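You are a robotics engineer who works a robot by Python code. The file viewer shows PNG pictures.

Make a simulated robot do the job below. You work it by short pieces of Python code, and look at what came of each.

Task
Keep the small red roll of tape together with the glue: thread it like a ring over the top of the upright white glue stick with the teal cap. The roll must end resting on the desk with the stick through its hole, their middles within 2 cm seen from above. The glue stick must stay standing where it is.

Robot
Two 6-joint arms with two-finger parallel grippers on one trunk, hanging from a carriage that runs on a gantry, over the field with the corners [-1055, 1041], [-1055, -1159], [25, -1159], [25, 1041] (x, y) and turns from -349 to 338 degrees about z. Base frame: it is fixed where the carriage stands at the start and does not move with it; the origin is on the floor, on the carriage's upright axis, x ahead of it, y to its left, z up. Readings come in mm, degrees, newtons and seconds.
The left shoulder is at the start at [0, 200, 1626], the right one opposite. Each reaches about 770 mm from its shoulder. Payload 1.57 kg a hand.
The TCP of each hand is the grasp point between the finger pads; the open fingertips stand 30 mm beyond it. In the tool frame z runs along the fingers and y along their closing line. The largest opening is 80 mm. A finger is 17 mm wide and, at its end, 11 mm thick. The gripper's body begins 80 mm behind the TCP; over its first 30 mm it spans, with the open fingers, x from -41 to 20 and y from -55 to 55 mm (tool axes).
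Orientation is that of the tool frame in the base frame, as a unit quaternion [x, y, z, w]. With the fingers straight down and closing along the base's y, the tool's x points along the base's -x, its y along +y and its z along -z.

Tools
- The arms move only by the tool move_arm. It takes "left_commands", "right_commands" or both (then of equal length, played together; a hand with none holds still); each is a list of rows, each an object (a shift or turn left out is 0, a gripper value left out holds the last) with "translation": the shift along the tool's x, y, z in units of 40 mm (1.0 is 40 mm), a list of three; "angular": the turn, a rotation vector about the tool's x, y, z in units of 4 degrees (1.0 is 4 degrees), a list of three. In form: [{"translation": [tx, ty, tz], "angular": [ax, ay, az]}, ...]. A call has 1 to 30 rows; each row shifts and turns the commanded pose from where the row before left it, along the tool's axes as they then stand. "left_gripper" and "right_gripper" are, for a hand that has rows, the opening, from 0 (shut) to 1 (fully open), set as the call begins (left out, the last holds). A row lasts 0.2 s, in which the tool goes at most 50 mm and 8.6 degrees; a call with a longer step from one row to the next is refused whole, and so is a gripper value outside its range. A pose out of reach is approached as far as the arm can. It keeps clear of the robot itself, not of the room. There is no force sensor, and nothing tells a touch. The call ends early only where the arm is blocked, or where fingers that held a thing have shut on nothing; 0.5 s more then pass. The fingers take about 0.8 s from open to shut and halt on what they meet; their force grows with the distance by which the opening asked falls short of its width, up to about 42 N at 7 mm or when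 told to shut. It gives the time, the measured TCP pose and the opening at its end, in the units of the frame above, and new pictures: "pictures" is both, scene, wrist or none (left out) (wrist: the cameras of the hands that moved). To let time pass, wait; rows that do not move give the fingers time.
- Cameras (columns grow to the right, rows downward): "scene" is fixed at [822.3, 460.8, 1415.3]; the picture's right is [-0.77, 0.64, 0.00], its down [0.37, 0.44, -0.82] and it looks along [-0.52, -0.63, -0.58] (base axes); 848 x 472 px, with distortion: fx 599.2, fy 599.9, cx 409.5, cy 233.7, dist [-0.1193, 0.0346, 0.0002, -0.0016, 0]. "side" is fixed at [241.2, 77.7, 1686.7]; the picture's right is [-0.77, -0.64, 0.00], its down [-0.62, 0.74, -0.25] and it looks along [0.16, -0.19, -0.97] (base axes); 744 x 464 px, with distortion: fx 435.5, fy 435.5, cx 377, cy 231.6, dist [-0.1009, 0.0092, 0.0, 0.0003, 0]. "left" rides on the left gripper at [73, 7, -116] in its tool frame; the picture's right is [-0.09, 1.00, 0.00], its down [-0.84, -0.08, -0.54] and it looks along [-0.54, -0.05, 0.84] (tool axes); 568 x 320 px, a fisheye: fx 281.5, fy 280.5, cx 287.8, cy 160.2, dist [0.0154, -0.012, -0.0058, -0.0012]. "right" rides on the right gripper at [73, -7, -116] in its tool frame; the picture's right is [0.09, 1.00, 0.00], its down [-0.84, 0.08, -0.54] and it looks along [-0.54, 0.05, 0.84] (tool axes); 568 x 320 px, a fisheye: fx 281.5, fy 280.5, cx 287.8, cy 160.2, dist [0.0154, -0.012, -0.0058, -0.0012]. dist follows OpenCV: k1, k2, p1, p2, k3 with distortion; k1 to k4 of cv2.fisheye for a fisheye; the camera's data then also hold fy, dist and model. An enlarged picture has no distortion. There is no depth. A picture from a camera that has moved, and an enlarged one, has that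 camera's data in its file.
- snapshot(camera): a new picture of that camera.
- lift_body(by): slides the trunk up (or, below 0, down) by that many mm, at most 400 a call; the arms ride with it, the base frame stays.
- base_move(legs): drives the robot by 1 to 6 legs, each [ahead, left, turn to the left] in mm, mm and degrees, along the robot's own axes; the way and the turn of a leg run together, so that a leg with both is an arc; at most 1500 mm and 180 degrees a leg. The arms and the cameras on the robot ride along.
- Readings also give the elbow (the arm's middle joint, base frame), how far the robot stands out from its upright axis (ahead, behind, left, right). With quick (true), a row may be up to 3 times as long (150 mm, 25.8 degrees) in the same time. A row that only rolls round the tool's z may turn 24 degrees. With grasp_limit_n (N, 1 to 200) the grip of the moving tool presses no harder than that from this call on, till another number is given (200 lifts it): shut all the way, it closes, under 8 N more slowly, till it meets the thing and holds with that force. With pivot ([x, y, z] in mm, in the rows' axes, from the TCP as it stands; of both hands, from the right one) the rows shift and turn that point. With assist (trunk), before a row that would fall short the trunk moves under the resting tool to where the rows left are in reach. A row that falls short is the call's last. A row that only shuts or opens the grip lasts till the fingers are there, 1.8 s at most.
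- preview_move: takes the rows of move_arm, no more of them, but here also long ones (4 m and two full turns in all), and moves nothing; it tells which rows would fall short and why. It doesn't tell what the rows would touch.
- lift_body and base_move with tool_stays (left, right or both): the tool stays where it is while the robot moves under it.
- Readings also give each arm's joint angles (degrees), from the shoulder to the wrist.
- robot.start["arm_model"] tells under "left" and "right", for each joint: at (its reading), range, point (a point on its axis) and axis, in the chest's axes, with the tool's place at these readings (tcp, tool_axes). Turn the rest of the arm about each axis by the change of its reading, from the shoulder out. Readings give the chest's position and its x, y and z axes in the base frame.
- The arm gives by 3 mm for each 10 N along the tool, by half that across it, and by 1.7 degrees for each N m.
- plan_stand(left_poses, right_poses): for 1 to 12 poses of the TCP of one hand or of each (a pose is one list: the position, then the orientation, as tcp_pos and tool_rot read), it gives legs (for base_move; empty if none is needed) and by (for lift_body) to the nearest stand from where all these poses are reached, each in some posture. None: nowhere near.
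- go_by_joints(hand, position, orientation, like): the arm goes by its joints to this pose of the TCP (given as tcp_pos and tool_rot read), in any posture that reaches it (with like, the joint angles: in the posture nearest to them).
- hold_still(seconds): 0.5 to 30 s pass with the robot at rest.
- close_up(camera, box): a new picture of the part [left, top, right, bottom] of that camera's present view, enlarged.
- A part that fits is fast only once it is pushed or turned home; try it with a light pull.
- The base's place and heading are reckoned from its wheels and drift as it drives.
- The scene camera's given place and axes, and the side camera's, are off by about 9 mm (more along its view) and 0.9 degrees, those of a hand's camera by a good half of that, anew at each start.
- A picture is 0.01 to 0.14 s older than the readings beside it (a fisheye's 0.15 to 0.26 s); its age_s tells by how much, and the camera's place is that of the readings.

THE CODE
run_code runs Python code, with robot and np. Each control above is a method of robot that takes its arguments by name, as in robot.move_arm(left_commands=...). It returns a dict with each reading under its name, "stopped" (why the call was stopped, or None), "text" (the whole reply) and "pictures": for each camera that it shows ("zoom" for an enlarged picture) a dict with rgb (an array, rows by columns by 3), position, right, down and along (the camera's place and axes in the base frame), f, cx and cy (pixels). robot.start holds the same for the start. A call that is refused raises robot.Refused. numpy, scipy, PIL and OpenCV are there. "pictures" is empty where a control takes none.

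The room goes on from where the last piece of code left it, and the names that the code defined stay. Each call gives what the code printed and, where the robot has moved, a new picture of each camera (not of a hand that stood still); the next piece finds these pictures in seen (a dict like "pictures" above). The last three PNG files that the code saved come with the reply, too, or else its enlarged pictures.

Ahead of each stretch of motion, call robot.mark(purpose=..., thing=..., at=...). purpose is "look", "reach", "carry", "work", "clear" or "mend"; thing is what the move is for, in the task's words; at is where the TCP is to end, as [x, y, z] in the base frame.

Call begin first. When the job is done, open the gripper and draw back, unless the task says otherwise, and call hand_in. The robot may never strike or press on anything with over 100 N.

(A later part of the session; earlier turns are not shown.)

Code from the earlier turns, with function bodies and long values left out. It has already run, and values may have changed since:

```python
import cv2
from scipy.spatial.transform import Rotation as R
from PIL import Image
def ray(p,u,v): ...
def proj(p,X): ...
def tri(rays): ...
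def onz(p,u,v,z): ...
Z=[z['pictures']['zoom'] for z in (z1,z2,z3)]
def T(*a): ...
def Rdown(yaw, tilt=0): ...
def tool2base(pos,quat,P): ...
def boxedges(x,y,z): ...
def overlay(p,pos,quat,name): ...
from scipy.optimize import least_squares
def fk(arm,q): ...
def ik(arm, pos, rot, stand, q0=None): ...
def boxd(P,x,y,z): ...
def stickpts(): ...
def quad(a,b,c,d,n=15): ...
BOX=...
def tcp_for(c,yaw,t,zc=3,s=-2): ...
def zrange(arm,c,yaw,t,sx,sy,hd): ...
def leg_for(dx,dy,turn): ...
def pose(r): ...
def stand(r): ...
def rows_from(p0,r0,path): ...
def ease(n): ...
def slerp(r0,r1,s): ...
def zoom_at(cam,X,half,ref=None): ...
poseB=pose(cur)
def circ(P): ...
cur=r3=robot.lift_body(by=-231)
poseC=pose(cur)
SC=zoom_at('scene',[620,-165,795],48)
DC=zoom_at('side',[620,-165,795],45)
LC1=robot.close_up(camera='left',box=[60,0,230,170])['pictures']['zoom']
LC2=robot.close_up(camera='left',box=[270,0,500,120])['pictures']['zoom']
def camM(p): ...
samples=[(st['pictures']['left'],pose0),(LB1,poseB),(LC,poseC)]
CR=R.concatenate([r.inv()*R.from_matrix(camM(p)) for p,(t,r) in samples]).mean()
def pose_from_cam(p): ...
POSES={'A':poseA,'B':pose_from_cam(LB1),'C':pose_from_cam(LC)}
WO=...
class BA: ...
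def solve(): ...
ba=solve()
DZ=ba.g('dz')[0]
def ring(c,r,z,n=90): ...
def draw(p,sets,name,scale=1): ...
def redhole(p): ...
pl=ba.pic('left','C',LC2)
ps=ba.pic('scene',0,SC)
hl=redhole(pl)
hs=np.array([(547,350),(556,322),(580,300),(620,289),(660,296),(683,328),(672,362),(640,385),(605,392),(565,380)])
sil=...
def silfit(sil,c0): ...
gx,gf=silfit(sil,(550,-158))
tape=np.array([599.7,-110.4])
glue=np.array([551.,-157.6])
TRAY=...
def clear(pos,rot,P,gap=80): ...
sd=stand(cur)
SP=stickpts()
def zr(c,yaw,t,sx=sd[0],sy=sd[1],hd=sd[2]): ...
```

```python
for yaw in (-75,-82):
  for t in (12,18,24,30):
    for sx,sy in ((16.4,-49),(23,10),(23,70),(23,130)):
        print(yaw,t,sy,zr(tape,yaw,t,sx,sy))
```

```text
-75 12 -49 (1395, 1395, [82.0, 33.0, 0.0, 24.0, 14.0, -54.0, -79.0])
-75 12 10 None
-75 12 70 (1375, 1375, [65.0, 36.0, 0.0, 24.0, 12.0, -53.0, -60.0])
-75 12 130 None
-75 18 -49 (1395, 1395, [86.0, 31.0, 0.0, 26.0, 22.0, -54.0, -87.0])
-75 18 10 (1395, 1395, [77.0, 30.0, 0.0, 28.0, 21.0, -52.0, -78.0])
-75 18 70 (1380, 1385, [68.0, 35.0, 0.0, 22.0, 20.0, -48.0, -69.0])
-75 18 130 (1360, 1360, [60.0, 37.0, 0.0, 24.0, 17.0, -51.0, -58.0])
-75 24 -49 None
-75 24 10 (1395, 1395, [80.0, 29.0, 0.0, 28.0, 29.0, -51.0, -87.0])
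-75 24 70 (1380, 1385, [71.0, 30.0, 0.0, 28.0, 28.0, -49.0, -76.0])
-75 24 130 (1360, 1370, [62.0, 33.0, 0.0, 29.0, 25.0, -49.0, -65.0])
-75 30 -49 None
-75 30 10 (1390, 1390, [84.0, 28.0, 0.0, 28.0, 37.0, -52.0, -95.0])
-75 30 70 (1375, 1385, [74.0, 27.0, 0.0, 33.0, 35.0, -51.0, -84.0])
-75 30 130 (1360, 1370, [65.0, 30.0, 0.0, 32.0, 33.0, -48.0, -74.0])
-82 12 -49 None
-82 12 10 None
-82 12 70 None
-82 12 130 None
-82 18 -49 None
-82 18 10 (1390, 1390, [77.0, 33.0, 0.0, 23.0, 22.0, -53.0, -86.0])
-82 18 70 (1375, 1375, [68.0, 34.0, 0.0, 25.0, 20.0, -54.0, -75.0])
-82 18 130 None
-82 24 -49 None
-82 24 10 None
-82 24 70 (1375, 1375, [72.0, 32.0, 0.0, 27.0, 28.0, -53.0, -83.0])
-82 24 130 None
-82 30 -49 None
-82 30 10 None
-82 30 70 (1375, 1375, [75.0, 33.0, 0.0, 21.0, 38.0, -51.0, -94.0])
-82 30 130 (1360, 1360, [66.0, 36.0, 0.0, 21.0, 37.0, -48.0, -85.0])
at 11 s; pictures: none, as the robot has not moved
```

```python
TILT=20;YAW=-70
pg,rg=tcp_for(tape,YAW,TILT,zc=3,s=0.5)
print(pg,clear(pg,rg,SP,78),clear(pg,rg,TRAY,78))
for cz in range(1388,1414,3):
    q,e=ik('left',pg,rg,sd[:3]+(cz,),[85,25,0,35,20,-50,-80]);print(cz,q,round(e,2))
TAPE=np.vstack([ring(tape,r,z,40) for r in(17,24,31) for z in(750,759,768)])
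p0,r0=pose(cur)
def mkpath(h,n=12,c1=(5,55),c2=(18,12),pw=1.0):
    p1=pg+[0,0,h];a=p0+[c1[0],c1[1],0];b=p1+[c2[0],c2[1],0]
    return [((1-s)**3*p0+3*s*(1-s)**2*a+3*s*s*(1-s)*b+s**3*p1,Rdown(-29.1+(YAW+29.1)*s**pw,24.3+(TILT-24.3)*s)) for s in ease(n)]
path=mkpath(26,c1=(-4,30),c2=(22,2))
for cz in (1420,1426):
    q=cur['left_joint angles']
    for p,r in path:
        q,e=ik('left',p,r,sd[:3]+(cz,),np.array(q)+[0,-3,0,6,0,0,0]);print(np.round(p),np.round(q),round(e,2),[min(clear(p,r,P,80).values()) for P in(SP,TRAY,TAPE,BOX)])
print(robot.preview_move(left_commands=rows_from(p0,r0,path))['text'])
```

```text
[ 596.02 -100.29  782.97] {'f': 11, 'body': 41, 'cam': 105, 'wrist': 78} {'f': 17, 'body': 81, 'cam': 93, 'wrist': 117}
1388 [ 87.38  24.75   0.    39.42  22.09 -59.42 -81.74] 0.0
1391 [ 87.38  25.54   0.    37.1   22.44 -58.01 -82.42] 0.0
1394 [ 87.38  26.45   0.    34.52  22.85 -56.47 -83.19] 0.0
1397 [ 87.38  27.54   0.    31.54  23.36 -54.73 -84.09] 0.0
1400 [ 87.38  28.91   0.    27.91  24.03 -52.67 -85.21] 0.0
1403 [ 87.38  30.92   0.    22.85  25.04 -49.88 -86.84] 0.0
1406 [ 87.35  34.39   0.    14.37  27.03 -45.27 -89.77] 0.66
1409 [ 87.27  34.1    0.    14.37  27.12 -44.68 -89.85] 2.54
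1412 [ 87.19  33.82   0.    14.37  27.2  -44.1  -89.93] 4.43
[ 639. -162.  810.] [ 73.  28.   0.  30.  12. -35. -25.] 0.0 [33, 65, 36, 53]
[ 638. -158.  810.] [ 74.  28.   0.  31.  13. -36. -29.] 0.0 [31, 63, 36, 58]
[ 636. -151.  810.] [ 76.  27.   0.  31.  16. -38. -35.] 0.0 [25, 60, 34, 66]
[ 634. -141.  810.] [ 78.  27.   0.  32.  18. -40. -43.] 0.0 [15, 56, 33, 77]
[ 629. -131.  809.] [ 81.  27.   0.  32.  21. -43. -52.] 0.0 [9, 51, 23, 89]
[ 624. -120.  809.] [ 83.  27.   0.  32.  22. -46. -60.] 0.0 [12, 45, 13, 101]
[ 618. -111.  809.] [ 85.  27.   0.  32.  23. -49. -67.] 0.0 [13, 38, 10, 112]
[ 611. -105.  809.] [ 86.  27.   0.  32.  23. -51. -73.] 0.0 [11, 32, 10, 121]
[ 605. -102.  809.] [ 87.  27.   0.  33.  23. -53. -78.] 0.0 [11, 29, 10, 124]
[ 600. -100.  809.] [ 87.  27.   0.  34.  23. -55. -81.] 0.0 [11, 28, 11, 126]
[ 597. -100.  809.] [ 87.  27.   0.  34.  23. -56. -83.] 0.0 [11, 28, 13, 125]
[ 596. -100.  809.] [ 87.  26.   0.  35.  23. -56. -83.] 0.0 [11, 28, 14, 125]
[ 639. -162.  810.] [ 73.  32.   0.  20.  14. -29. -27.] 0.0 [33, 65, 36, 53]
[ 638. -158.  810.] [ 74.  31.   0.  21.  16. -31. -32.] 0.0 [31, 63, 36, 58]
[ 636. -151.  810.] [ 76.  31.   0.  22.  18. -33. -38.] 0.0 [25, 60, 34, 66]
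[ 634. -141.  810.] [ 78.  31.   0.  23.  21. -35. -46.] 0.0 [15, 56, 33, 77]
[ 629. -131.  809.] [ 81.  31.   0.  23.  23. -38. -55.] 0.0 [9, 51, 23, 89]
[ 624. -120.  809.] [ 83.  31.   0.  24.  24. -41. -63.] 0.0 [12, 45, 13, 101]
[ 618. -111.  809.] [ 85.  31.   0.  24.  25. -44. -70.] 0.0 [13, 38, 10, 112]
[ 611. -105.  809.] [ 86.  30.   0.  24.  25. -47. -76.] 0.0 [11, 32, 10, 121]
[ 605. -102.  809.] [ 87.  30.   0.  26.  25. -49. -80.] 0.0 [11, 29, 10, 124]
[ 600. -100.  809.] [ 87.  29.   0.  27.  24. -51. -83.] 0.0 [11, 28, 11, 126]
[ 597. -100.  809.] [ 87.  29.   0.  28.  24. -52. -85.] 0.0 [11, 28, 13, 125]
[ 596. -100.  809.] [ 87.  29.   0.  28.  24. -53. -85.] 0.0 [11, 28, 14, 125]
left hand would fall short: row 6, 7, 8, 9, 10 (row 6: joint 5 at its end (1 is at the shoulder); short by 6.0 mm and 3.0 degrees; another posture of the arm reaches the last pose; with assist the robot looks for a place from which the rows are in reach)
at 11 s; pictures: scene, side
```

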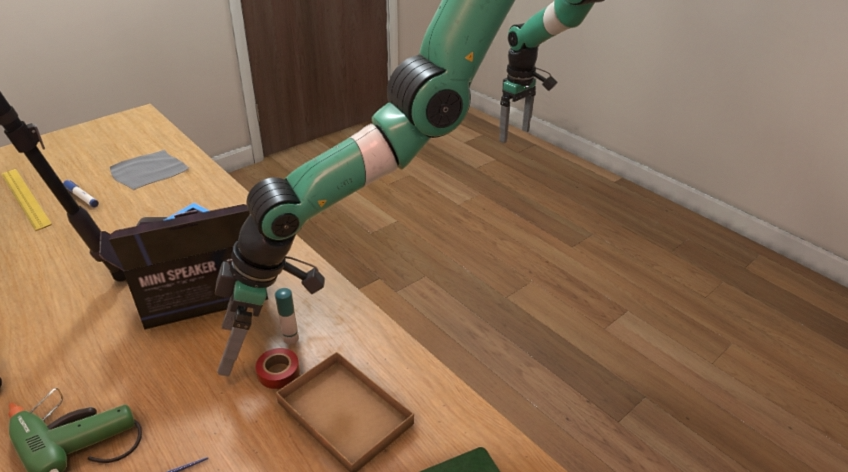

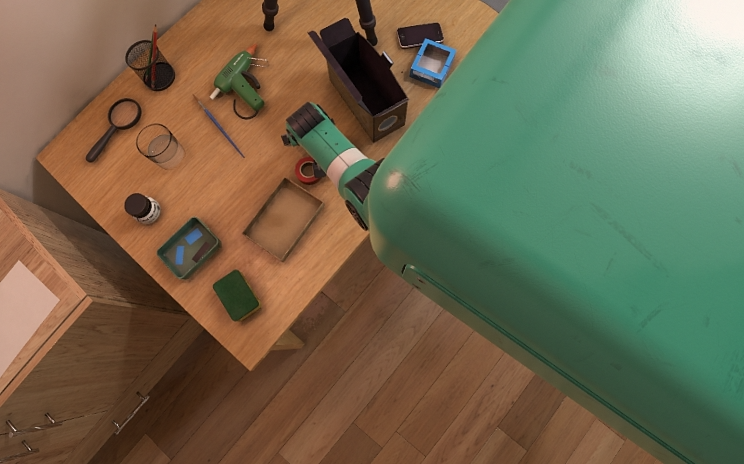

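```python
a,b,_=fk('left',cur['left_joint angles']);print(R.from_euler('z',sd[2],degrees=True).apply(a)+[sd[0],sd[1],sd[3]],p0)
for dn in (28,32,36,42,50):
    print(dn,robot.preview_move(left_commands=rows_from(p0,r0,[(p0-[0,0,dn*s],r0) for s in (.5,1)]))['text'])
best=[]
for c1 in ((-4,30),(0,30),(0,50),(5,40),(5,60),(-2,15)):
  for c2 in ((22,2),(22,10),(30,15),(15,15),(10,15)):
    for pw in (.6,.8,1):
        pa=mkpath(26,14,c1,c2,pw);cl=[min(clear(p,r,SP,78).values()) for p,r in pa];best.append((min(cl[:9]),sum(cl[9:]),c1,c2,pw))
best.sort(reverse=True)
for bb in best[:14]:
    pa=mkpath(26,14,*bb[2:]);q=cur['left_joint angles'];Q=[]
    for p,r in pa:
        q,e=ik('left',p,r,sd[:3]+(1426,),np.array(q)+[0,-3,0,6,0,0,0]);Q.append((q[3],q[5],e))
    Q=np.array(Q);print(bb,Q[:,0].min().round(),Q[:,1].min().round(),Q[:,2].max().round(1))
```

```text
[ 638.96 -163.25  809.36] [ 638.8 -164.   809.6]
28 every row is in reach
32 every row is in reach
36 left hand would fall short: row 2 (row 2: the arm is stretched; short by 4.0 mm and 0.0 degrees; the last pose is in reach with the trunk moved by -50.0 mm; with assist the robot looks for a place from which the rows are in reach)
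42 left hand would fall short: row 2 (row 2: the arm is stretched; short by 10.0 mm and 0.0 degrees; the last pose is in reach with the trunk moved by -50.0 mm; with assist the robot looks for a place from which the rows are in reach)
50 left hand would fall short: row 2 (row 2: the arm is stretched; short by 18.0 mm and 0.0 degrees; the last pose is in reach with the trunk moved by -50.0 mm; with assist the robot looks for a place from which the rows are in reach)
(20, 73, (5, 60), (30, 15), 1) 14.0 -53.0 1.8
(19, 74, (5, 60), (30, 15), 0.8) 14.0 -53.0 3.8
(19, 68, (5, 60), (22, 10), 0.8) 14.0 -53.0 2.2
(18, 75, (5, 60), (30, 15), 0.6) 14.0 -53.0 6.1
(18, 70, (5, 40), (30, 15), 1) 14.0 -53.0 1.9
(18, 69, (5, 60), (15, 15), 0.8) 14.0 -53.0 1.1
(18, 67, (5, 60), (15, 15), 1) 20.0 -53.0 0.0
(18, 66, (5, 60), (22, 10), 1) 14.0 -53.0 0.2
(17, 72, (5, 40), (30, 15), 0.6) 14.0 -53.0 6.2
(17, 71, (5, 40), (30, 15), 0.8) 14.0 -53.0 3.9
(17, 71, (0, 50), (30, 15), 1) 14.0 -53.0 1.0
(17, 69, (5, 60), (22, 10), 0.6) 14.0 -53.0 4.7
(17, 69, (5, 60), (15, 15), 0.6) 14.0 -53.0 3.6
(17, 67, (5, 60), (10, 15), 0.8) 14.0 -53.0 0.5
at 11 s; pictures: scene, side
```

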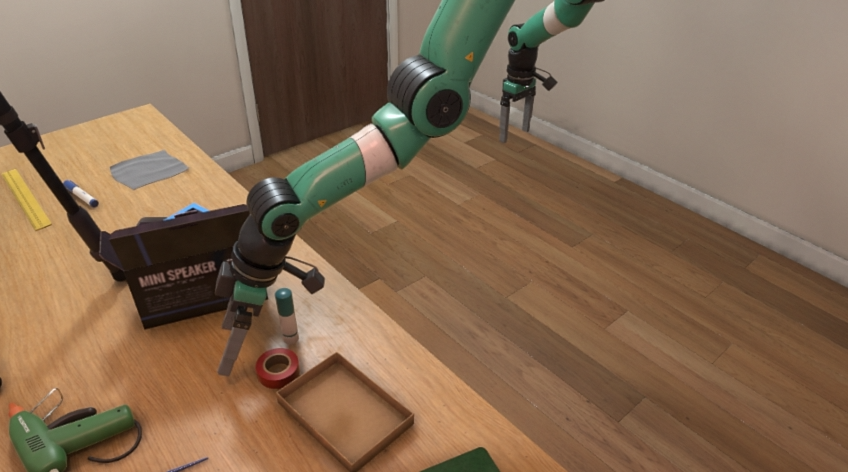

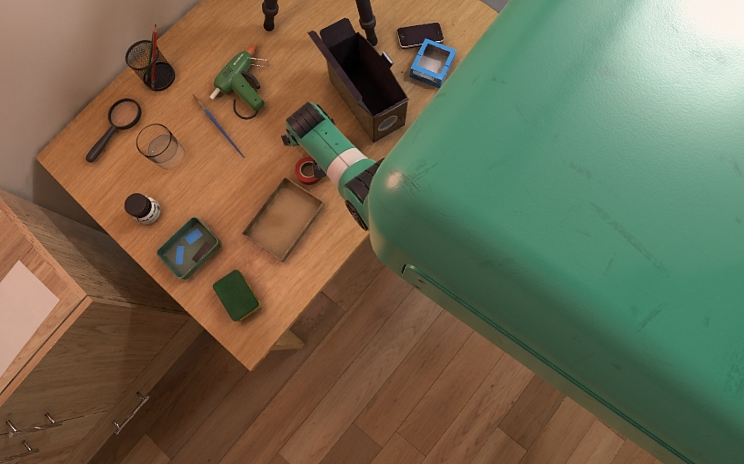

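```python
robot.mark(purpose='reach',thing='small red roll of tape',at=[float(x) for x in pg])
cur=robot.lift_body(by=32);p0,r0=pose(cur);sd=stand(cur);print(p0,sd)
H=sd[3]-1400.5
base=mkpath(H,14,(5,60),(22,10),1);path=[];q=cur['left_joint angles']
for (p,r),s in zip(base,ease(14)):
    p=p.copy();p[2]=p0[2]+(pg[2]+H-p0[2])*(1-(1-s)**1.6);path.append((p,r))
    q,e=ik('left',p,r,sd,np.array(q)+[0,-3,0,6,0,0,0]);print(np.round(p),np.round(q),round(e,2),[min(clear(p,r,P,78).values()) for P in(SP,TRAY,TAPE,BOX)])
rows=rows_from(p0,r0,path);print(max(np.linalg.norm(r['angular'])*4 for r in rows))
print(robot.preview_move(left_commands=rows)['text'])
```

```text
[ 639.6 -164.   840.9] (16.9, -50.0, np.float64(-86.18706852779111), 1426.9)
[ 640. -162.  840.] [ 73.  22.   0.  48.   9. -47. -22.] 0.0 [49, 81, 54, 48]
[ 640. -155.  838.] [ 75.  22.   0.  47.  11. -47. -25.] 0.0 [45, 77, 53, 55]
[ 640. -146.  836.] [ 77.  23.   0.  45.  13. -47. -31.] 0.0 [37, 71, 51, 66]
[ 639. -135.  832.] [ 79.  24.   0.  43.  16. -47. -38.] 0.0 [29, 64, 45, 79]
[ 637. -124.  828.] [ 81.  25.   0.  40.  18. -47. -46.] 0.0 [23, 57, 33, 92]
[ 633. -114.  824.] [ 84.  26.   0.  36.  21. -47. -55.] 0.0 [22, 50, 25, 104]
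[ 628. -106.  820.] [ 85.  27.   0.  33.  23. -48. -62.] 0.0 [25, 42, 21, 113]
[ 622. -101.  816.] [ 87.  28.   0.  30.  24. -48. -69.] 0.0 [23, 36, 17, 121]
[615. -98. 814.] [ 87.  29.   0.  28.  25. -49. -75.] 0.0 [19, 31, 15, 126]
[609. -97. 812.] [ 88.  29.   0.  27.  25. -50. -79.] 0.0 [16, 27, 12, 129]
[603. -98. 810.] [ 88.  29.   0.  27.  25. -51. -82.] 0.0 [15, 26, 11, 128]
[599. -99. 810.] [ 88.  29.   0.  27.  24. -52. -84.] 0.0 [13, 27, 12, 127]
[ 597. -100.  809.] [ 88.  29.   0.  28.  24. -52. -85.] 0.0 [12, 27, 13, 126]
[ 596. -100.  809.] [ 88.  29.   0.  28.  24. -53. -86.] 0.0 [11, 28, 14, 125]
4.575620054875657
every row is in reach
at 12 s; pictures: scene, right, left, side
```

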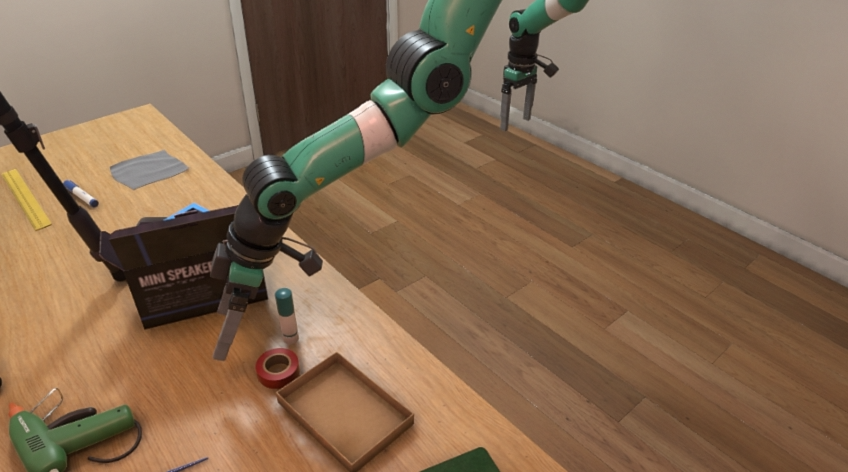

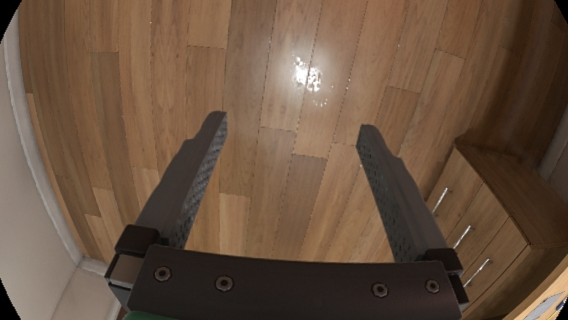

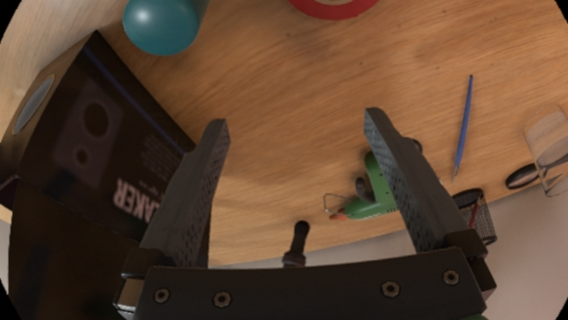

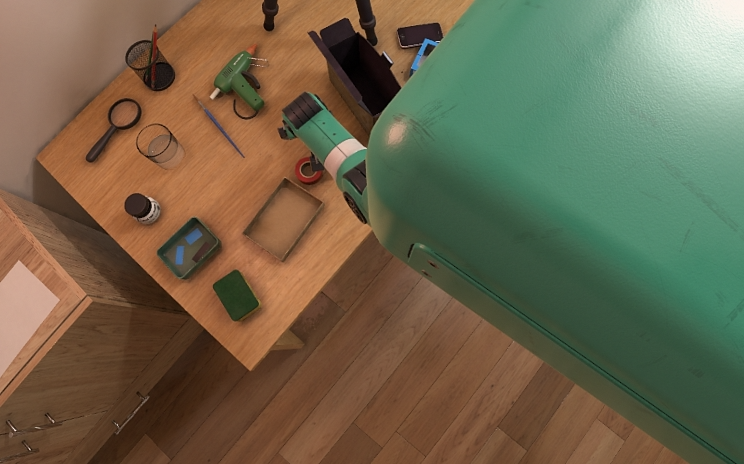

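```python
robot.mark(purpose='reach',thing='small red roll of tape',at=[float(x) for x in pg])
cur=robot.move_arm(left_commands=rows,left_gripper=0.96);print(cur['text'])
p0,r0=pose(cur);print('err',p0-path[-1][0],(path[-1][1].inv()*r0).as_rotvec(degrees=True))
LD=robot.close_up(camera='left',box=[170,30,410,250])['pictures']['zoom']
SD=zoom_at('scene',[590,-125,790],48)
pc,rc=pose_from_cam(LD);POSES['D']=((pc+p0)/2,slerp(rc,r0,.5));ba=solve()
pl=ba.pic('left','D',LD);ps=ba.pic('scene',0,SD)
sets=[(ring(tape,30.8,768),(0,255,0)),(ring(tape,20.4,768),(0,255,0)),(ring(glue,12,DZ,30),(255,255,0)),(ring(glue,12.2,842,30),(255,255,0))]
draw(pl,sets,'o1.png',1.5);draw(ps,sets,'o2.png')
```

```text
t: 15.3
left_tcp_pos: [594.9, -101.3, 811.8]
left_tool_rot: [0.562, 0.809, -0.098, 0.143]
left_finger_gap: 76.7
left_joint angles: [87.3, 27.7, 0.0, 30.7, 23.4, -53.9, -83.9]
left_elbow: [385.5, -33.2, 1175.2]
right_tcp_pos: [-248.4, -423.4, 804.8]
right_tool_rot: [0.684, 0.73, 0.0, -0.001]
right_finger_gap: 80.1
right_joint angles: [14.2, 32.8, 0.0, 22.5, 0.0, -55.3, -14.2]
right_elbow: [-216.7, -254.8, 1188.7]
left joints allow a turn about the tool's z of: [80.0, -250.0]
trunk travel left (down, up): [-426.0, 210.0]
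robot x, y, heading: [15.9, -45.7, -86.3]
stands out: [401.0, 94.0, 627.0, 344.0]
chest position: [16.9, -50.0, 1426.8]
chest axes: [[0.0665, -0.9978, 0.0], [0.9978, 0.0665, 0.0], [0.0, 0.0, 1.0]]
err [-1.12 -1.01  2.43] [-0.27  0.04 -0.38]
at 15 s; pictures: scene, left, side, o1.png, o2.png
```

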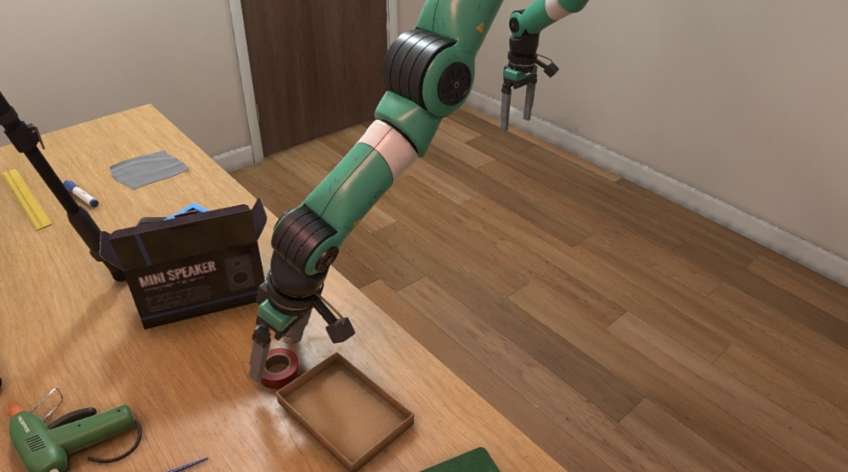

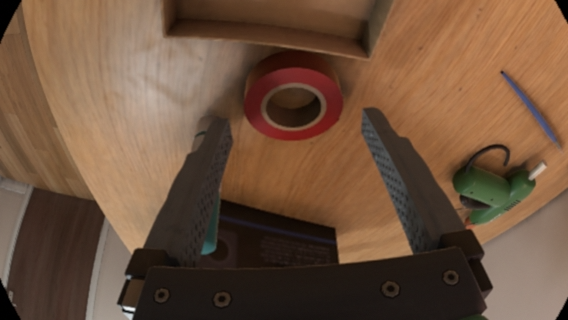

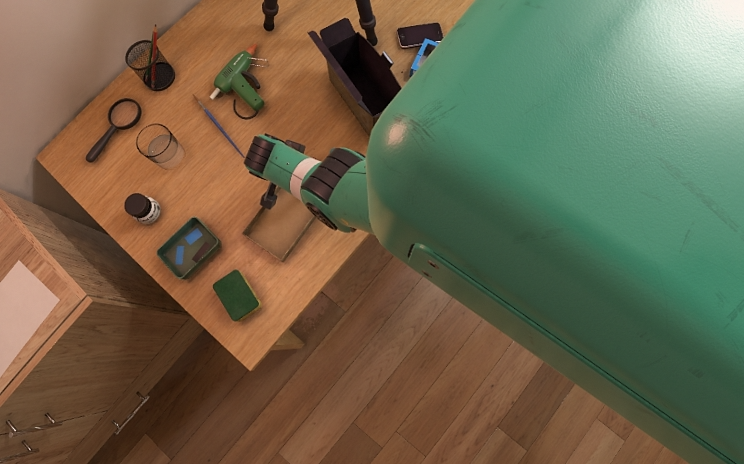

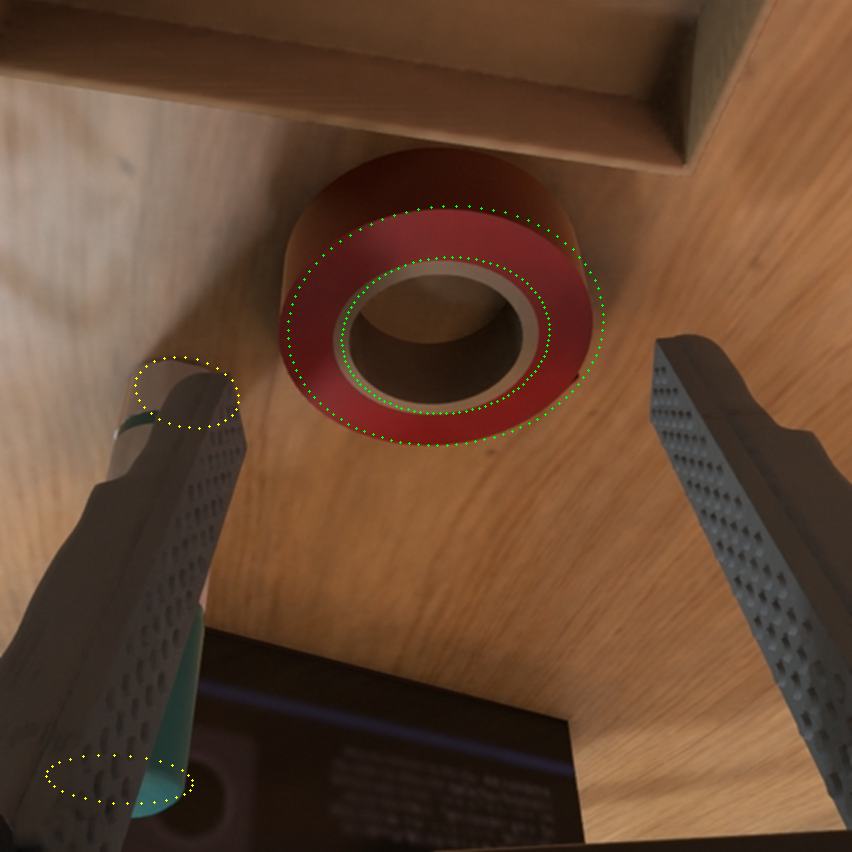

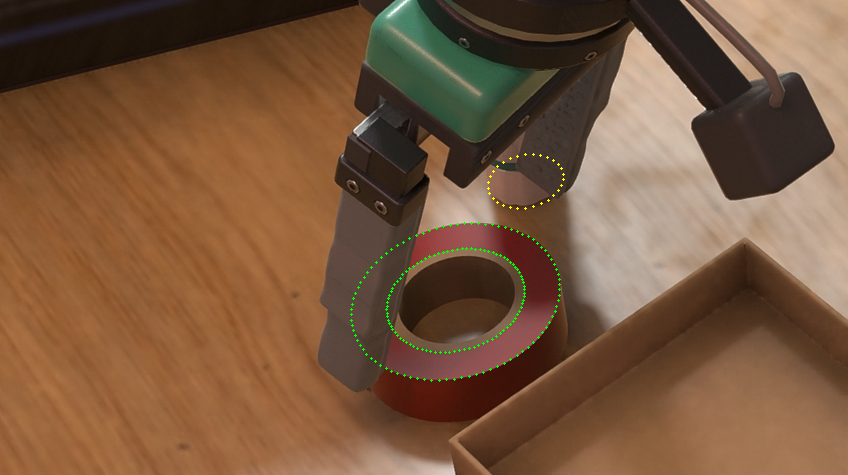

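```python
WO['tray'].append(('left','D',LD,691/1.5,175/1.5));WO['d_A']+= [('left','D',LD,490/1.5,452/1.5),('scene',0,SD,295,295)];WO['d_box2'].append(('left','D',LD,568/1.5,720/1.5))
ba=solve();print([(n,r) for n,r in zip(ba.names,ba.last) if np.abs(r).max()>1.5]);print(ba.g('poseD'),ba.g('poseC'),ba.g('dz'),ba.camtool()[0]);DZ=ba.g('dz')[0]
pl=ba.pic('left','D',LD);tD,rD=ba.tool('D')
for z in (DZ+18,DZ+19,DZ+20):
    print(circ(np.array([onz(pl,u,v,z) for u,v in redhole(pl)])),circ(np.array([onz(ba.pic('left','C',LC2),u,v,z) for u,v in hl])),circ(np.array([onz(ba.pic('scene',0,SC),u,v,z) for u,v in hs])))
tc,_=circ(np.array([onz(pl,u,v,DZ+19) for u,v in redhole(pl)]))
tips=tD+rD.apply([[8.5,38,30],[8.5,-38,30],[0,0,30]]);print(tips,tips[:,2]-DZ)
l=rD.apply([0,1,0]);f=np.cross(l,[0,0,1]);print('tape rel tip: along',(tc-tips[2,:2])@f[:2],'lateral',(tc-tips[2,:2])@l[:2],'l',l)
print(clear(tD-[0,0,28],rD,SP,76.7),clear(tD-[0,0,28],rD,TRAY,76.7))
```

```text
[(('d_box2', 'scene', 0), array([0.16, 1.5 ])), (('m-', 'scene', 'C'), array([-0.01, -1.55]))]
[ 0.64  0.52  0.07 -0.07 -0.08  0.11] [-0.54 -0.04  0.55  0.03 -0.15  0.03] [748.84] [  72.98    0.22 -116.81]
(array([ 599.12, -111.93]), np.float64(20.702632610988907)) (array([ 599.9 , -110.91]), np.float64(20.56162793056882)) (array([ 598.28, -112.02]), np.float64(20.44065414300527))
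(array([ 598.81, -111.05]), np.float64(20.541713201797013)) (array([ 599.38, -110.89]), np.float64(20.389283700620535)) (array([ 598.62, -111.14]), np.float64(20.409413129223886))
(array([ 598.49, -110.17]), np.float64(20.380793792606546)) (array([ 598.86, -110.86]), np.float64(20.21693947066394)) (array([ 598.96, -110.26]), np.float64(20.378172115461755))
[[ 632.39  -89.65  779.76]
 [ 561.15 -116.14  779.52]
 [ 599.55 -110.38  782.55]] [30.93 30.68 33.72]
tape rel tip: along 0.3678903666640691 lateral -0.927749385941172 l [0.94 0.35 0.  ]
{'f': 11, 'body': 40, 'cam': 104, 'wrist': 77} {'f': 17, 'body': 80, 'cam': 94, 'wrist': 117}
at 15 s; pictures: none, as the robot has not moved
```

```python
robot.mark(purpose='reach',thing='small red roll of tape',at=[float(x) for x in p0-[0,0,27]])
cur=robot.lift_body(by=-27);print(cur['left_tcp_pos'],cur['stopped'])
chk=robot.close_up(camera='left',box=[170,30,410,250])['pictures']['zoom']
POSES['E']=pose_from_cam(chk);ba=solve();c_,r_=circ(np.array([onz(ba.pic('left','E',chk),u,v,DZ+19) for u,v in redhole(chk)]));print(c_,r_)
if np.linalg.norm(c_-tc)<4 and not cur['stopped']:
    cur=robot.move_arm(left_commands=[{}],left_gripper=0.0,grasp_limit_n=20);print(cur['text'])
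    LE=robot.close_up(camera='left',box=[170,30,410,250])['pictures']['zoom'];SE=zoom_at('scene',[590,-125,790],48)
```

```text
[594.6, -101.1, 783.3] None
[ 598.97 -109.68] 20.37526268858962
t: 17.9
left_tcp_pos: [594.6, -101.1, 783.3]
left_tool_rot: [0.563, 0.808, -0.098, 0.142]
left_finger_gap: 60.8
left_joint angles: [87.3, 27.6, 0.0, 30.9, 23.4, -54.0, -83.8]
left_elbow: [384.6, -32.8, 1147.5]
right_tcp_pos: [-249.0, -422.7, 777.5]
right_tool_rot: [0.684, 0.73, 0.0, -0.001]
right_finger_gap: 80.1
right_joint angles: [14.2, 33.0, 0.0, 22.1, 0.0, -55.1, -14.2]
right_elbow: [-215.9, -252.2, 1165.3]
left joints allow a turn about the tool's z of: [80.0, -250.0]
trunk travel left (down, up): [-399.0, 237.0]
robot x, y, heading: [16.0, -45.7, -86.3]
stands out: [401.0, 94.0, 620.0, 345.0]
chest position: [17.0, -48.5, 1399.4]
chest axes: [[0.0665, -0.9978, 0.0], [0.9978, 0.0665, 0.0], [0.0, 0.0, 1.0]]
at 18 s; pictures: scene, right, left, side, 083_zoom.png, 085_zoom.png, 086_zoom.png
```

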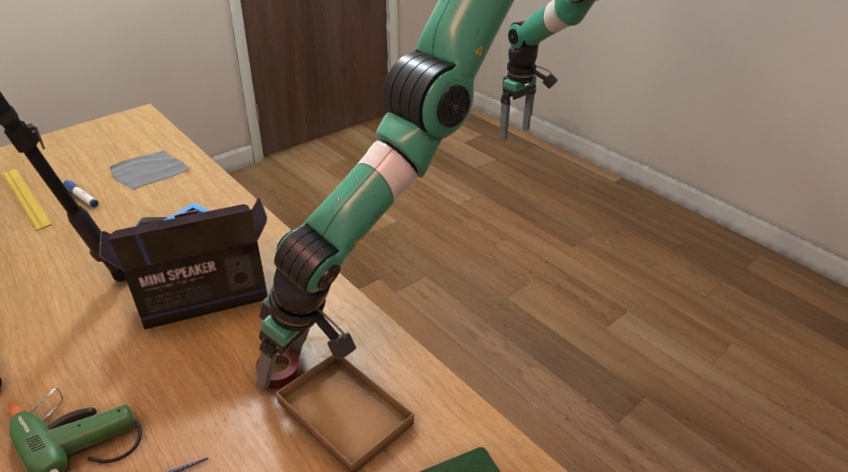

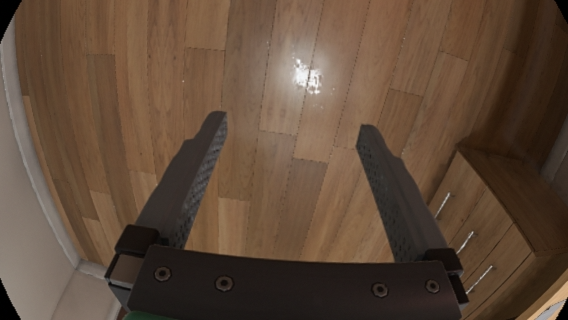

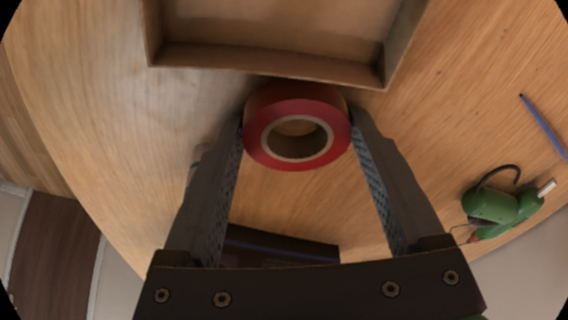

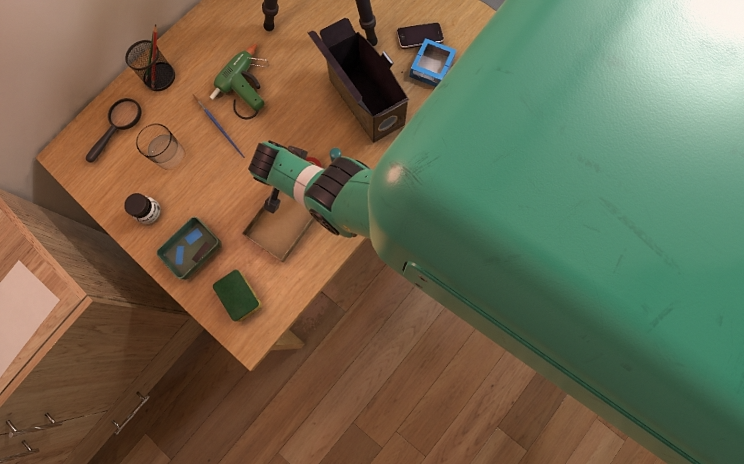

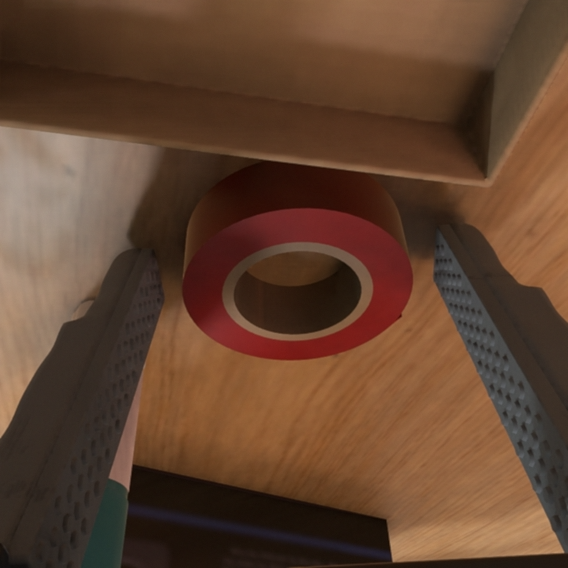

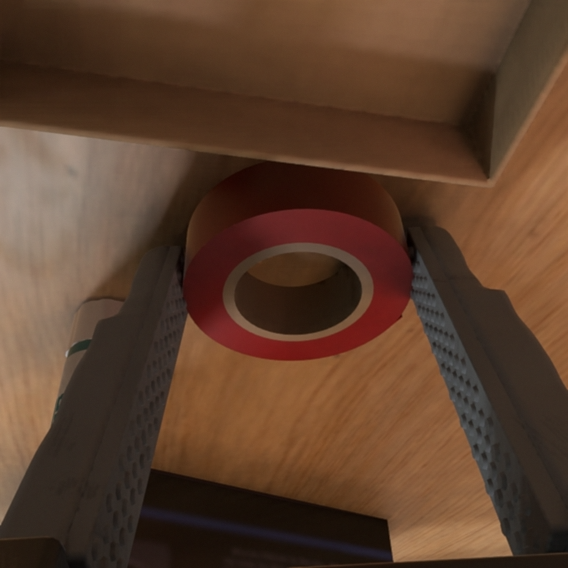

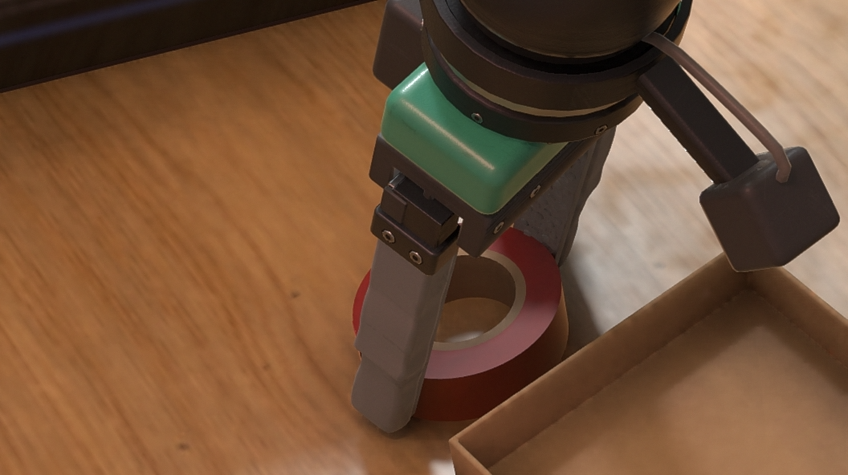

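```python
pE,rE=pose(cur);pc,rc=pose_from_cam(LE);POSES['E']=((pc+pE)/2,slerp(rc,rE,.5))
WO['tray'].append(('left','E',LE,492,186));WO['d_A'].append(('left','E',LE,337,356));WO['d_box2'].append(('left','E',LE,388,519))
ba=solve();DZ=ba.g('dz')[0];print([(n,r) for n,r in zip(ba.names,ba.last) if np.abs(r).max()>1.6],DZ,ba.g('poseE'))
tE,rEe=ba.tool('E');c_,r_=circ(np.array([onz(ba.pic('left','E',LE),u,v,DZ+19) for u,v in redhole(LE)]));print(c_,r_)
TT=rEe.inv().apply(np.r_[c_,DZ+19]-tE);TN=rEe.inv().apply([0,0,1]);print('tape top in tool',TT,TN)
sil=[(ba.pic('left','C',LC1),sil[0][1]),(ba.pic('scene',0,SC),sil[1][1]),(ba.pic('scene',0,Z[0]),sil[2][1]),(ba.pic('side',0,Z[1]),sil[3][1])]
gx,gf=silfit(sil,glue);print(gx,gf);glue=gx[:2];SP=stickpts()
YAW2=-35;rp=R.from_euler('z',YAW2-YAW,degrees=True)*rE;pp=np.r_[glue,DZ+19]-rp.apply(TT);print(pp)
robot.mark(purpose='carry',thing='small red roll of tape',at=[float(x) for x in pp])
cur=robot.lift_body(by=113);p0,r0=pose(cur);sd=stand(cur);print(p0,sd,cur['left_finger_gap'],cur['stopped'])
LF=robot.close_up(camera='left',box=[170,30,410,250])['pictures']['zoom'];SF=zoom_at('scene',[570,-140,820],55)
print(cv2.fitEllipse(redhole(LE).astype(np.float32)),cv2.fitEllipse(redhole(LF).astype(np.float32)))
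```

```text
[(('d_box2', 'scene', 0), array([0.14, 1.66])), (('m-', 'scene', 'C'), array([ 0.12, -1.61]))] 748.4897078812168 [-0.06 -0.25  0.43 -0.11 -0.06 -0.03]
[ 598.72 -110.99] 20.544052163742453
tape top in tool [-4.33 -0.09 19.28] [-0.34  0.   -0.94]
[ 550.53 -157.95   12.18] [-0.51 -0.34 -0.2  -0.02  0.22  0.38 -0.29 -0.33  0.33 -0.34 -0.05  0.12  0.63 -0.1  -0.32  0.11  0.52  0.19]
[ 541.84 -151.84  784.16]
[ 596.5 -101.6  897. ] (16.8, -48.6, np.float64(-86.18706852779111), 1513.1) 60.8 None
((298.0372619628906, 291.5061950683594), (100.15921020507812, 152.34474182128906), 86.04664611816406) ((297.46624755859375, 291.2464904785156), (99.9937744140625, 153.0782012939453), 85.83168029785156)
at 20 s; pictures: scene, right, left, side, 089_zoom.png, 090_zoom.png
```

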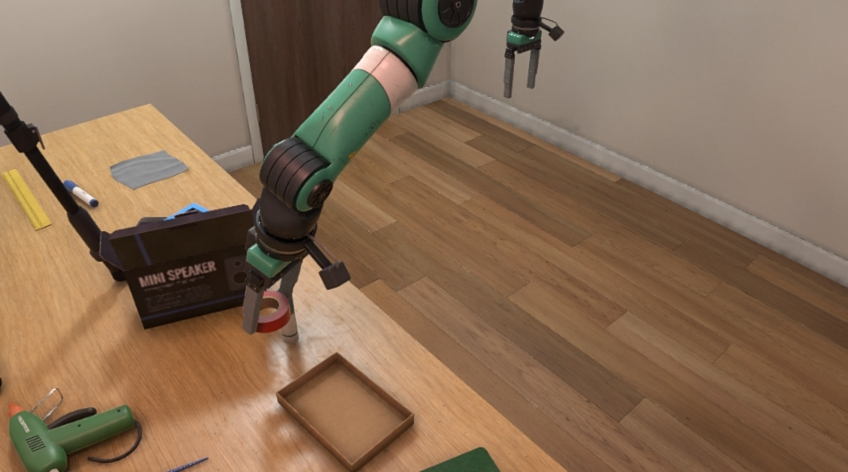

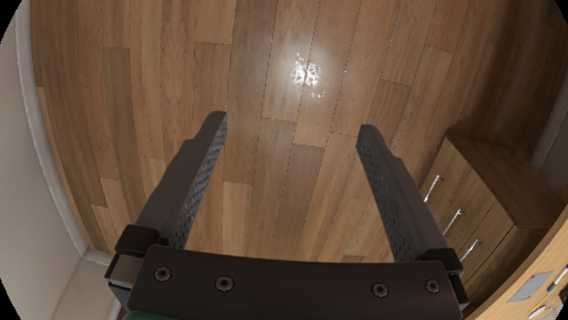

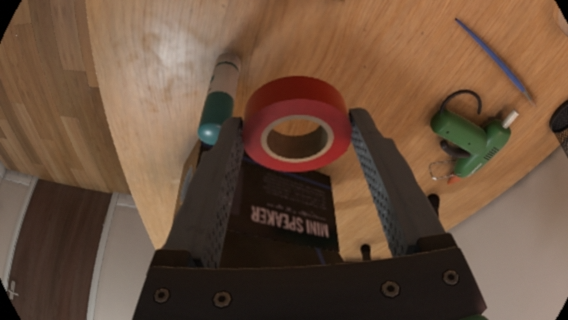

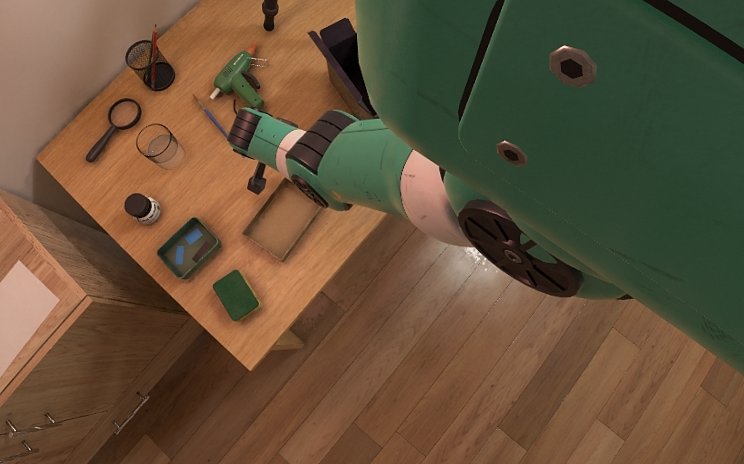

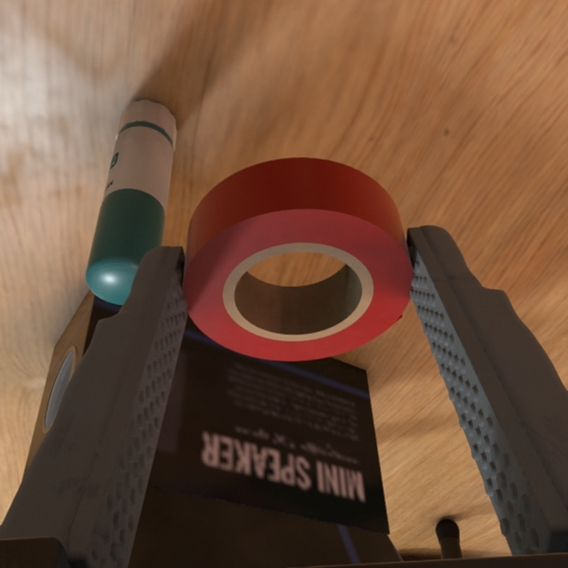

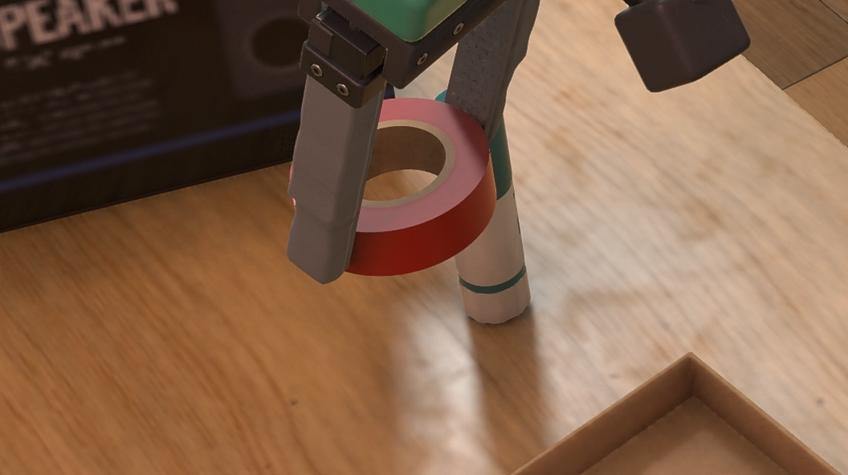

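```python
pc,rc=pose_from_cam(LF);print(pc,p0);POSES['F']=((pc+p0)/2,slerp(rc,r0,.5))
pS=np.mean([pc,p0,tE+[0,0,113],ba.tool('D')[0]+[0,0,86]],0);rS=R.concatenate([rc,r0,rEe,ba.tool('D')[1]]).mean();print(pS)
print('normal now',rS.apply(TN))
YAW2=-35
cS=pS+rS.apply(TT);cT=np.r_[glue,DZ+19+108]
path=[];q=cur['left_joint angles']
for s in ease(10):
    r=R.from_euler('z',(YAW2-YAW)*(1-(1-s)**1.4),degrees=True)*rS;p=cS+(cT-cS)*s-r.apply(TT);path.append((p,r))
    q,e=ik('left',p,r,sd,np.array(q)+[0,-3,0,6,0,0,0]);print(np.round(p),np.round(q),round(e,2),[min(clear(p,r,P,61).values()) for P in(SP,BOX)])
rows=rows_from(pS,rS,path);print(max(np.linalg.norm(r['angular'])*4 for r in rows))
pp=p-[0,0,108];print(clear(pp,r,SP,61),[min(clear(pp+[0,0,h],r,BOX,78).values()) for h in range(0,140,20)])
print(robot.preview_move(left_commands=rows)['text'])
```

```text
[ 594.95 -102.24  896.03] [ 596.5 -101.6  897. ]
[ 595.61 -101.36  896.68]
normal now [ 0. -0.  1.]
[ 594. -103.  897.] [ 87.  26.   0.  33.  23. -54. -82.] 0.0 [30, 112]
[ 590. -106.  896.] [ 86.  23.   0.  39.  22. -55. -77.] 0.0 [27, 107]
[ 584. -112.  896.] [ 84.  19.   0.  45.  21. -56. -69.] 0.0 [23, 98]
[ 576. -119.  895.] [ 82.  15.   0.  51.  19. -55. -59.] 0.0 [20, 87]
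[ 568. -127.  894.] [ 80.  12.   0.  56.  16. -54. -49.] 0.0 [19, 77]
[ 560. -135.  894.] [ 77.   9.   0.  60.  14. -53. -40.] 0.0 [18, 68]
[ 552. -142.  893.] [ 74.   8.   0.  62.  11. -52. -32.] 0.0 [18, 61]
[ 547. -147.  893.] [ 72.   6.   0.  64.   9. -52. -27.] 0.0 [21, 56]
[ 543. -151.  892.] [ 71.   6.   0.  64.   8. -52. -24.] 0.0 [24, 54]
[ 542. -152.  892.] [ 71.   6.   0.  65.   8. -51. -23.] 0.0 [25, 53]
6.072714791258562
{'f': 18, 'body': 23, 'cam': 70, 'wrist': 63} [55, 55, 54, 54, 51, 51, 45]
every row is in reach
at 20 s; pictures: scene, side
```

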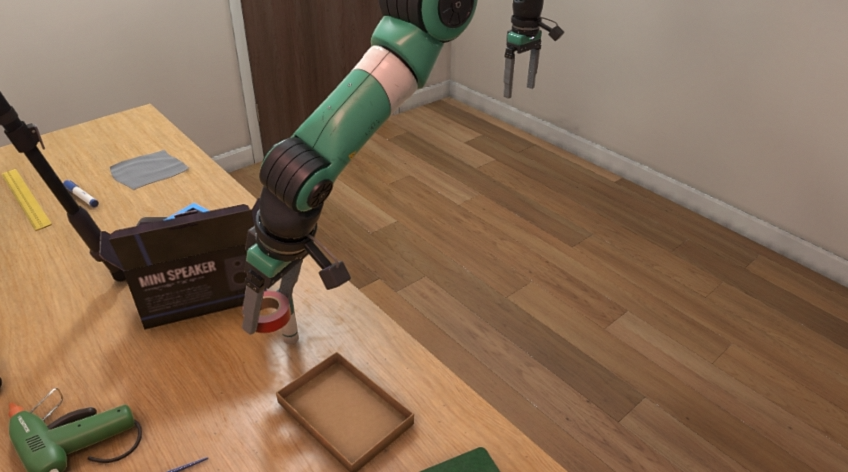

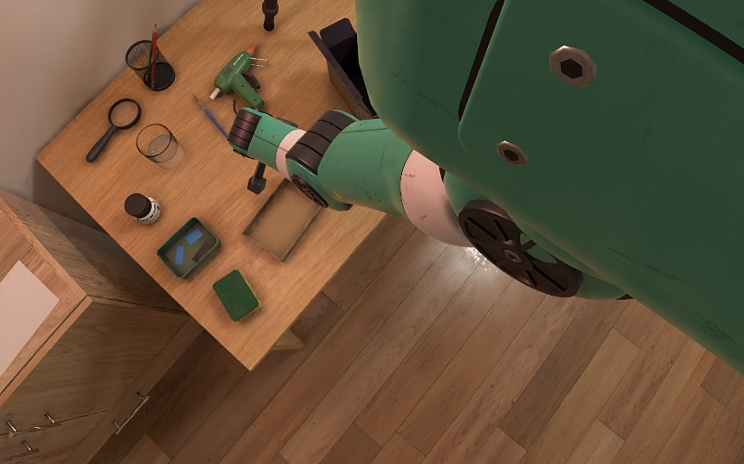

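```python
path=[];q=cur['left_joint angles']
for s in ease(11):
    w=1-(1-s)**2;r=R.from_euler('z',(YAW2-YAW)*w,degrees=True)*rS;p=cS+(cT-cS)*np.array([s,s,1-(1-s)**3])-r.apply(TT);path.append((p,r))
    q,e=ik('left',p,r,sd,np.array(q)+[0,-3,0,6,0,0,0]);print(np.round(q[[3,5]]),end=' ')
rows=rows_from(pS,rS,path);print(max(np.linalg.norm(r['angular'])*4 for r in rows))
robot.mark(purpose='carry',thing='small red roll of tape',at=[float(x) for x in pp])
cur=robot.move_arm(left_commands=rows);print(cur['text'])
p0,r0=pose(cur);print('err',p0-path[-1][0],(path[-1][1].inv()*r0).as_rotvec(degrees=True))
LG=robot.close_up(camera='left',box=[170,10,410,230])['pictures']['zoom'];SG=zoom_at('scene',[550,-158,815],52)
DG=zoom_at('side',[550,-158,850],40)
```

```text
[ 33. -54.] [ 38. -55.] [ 45. -55.] [ 50. -54.] [ 55. -53.] [ 58. -52.] [ 61. -52.] [ 63. -52.] [ 64. -51.] [ 64. -51.] [ 65. -51.] 6.432688410074487
t: 22.5
left_tcp_pos: [542.6, -152.0, 893.3]
left_tool_rot: [0.295, 0.94, -0.049, 0.163]
left_finger_gap: 60.8
left_joint angles: [70.8, 5.8, 0.0, 64.5, 8.0, -51.9, -23.5]
left_elbow: [278.6, -53.3, 1215.0]
right_tcp_pos: [-247.5, -422.2, 889.9]
right_tool_rot: [0.684, 0.73, 0.0, -0.001]
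right_finger_gap: 80.1
right_joint angles: [14.2, 33.3, 0.0, 21.2, 0.0, -54.5, -14.2]
right_elbow: [-218.1, -255.1, 1280.3]
left joints allow a turn about the tool's z of: [150.0, -190.0]
trunk travel left (down, up): [-512.0, 124.0]
robot x, y, heading: [16.0, -45.7, -86.3]
stands out: [401.0, 94.0, 557.0, 345.0]
chest position: [16.7, -48.6, 1513.1]
chest axes: [[0.0665, -0.9978, 0.0], [0.9978, 0.0665, 0.0], [0.0, 0.0, 1.0]]
err [ 0.78 -0.19  1.16] [-0.14  0.37  0.15]
at 23 s; pictures: scene, left, side, 095_zoom.png, 096_zoom.png, 097_zoom.png
```

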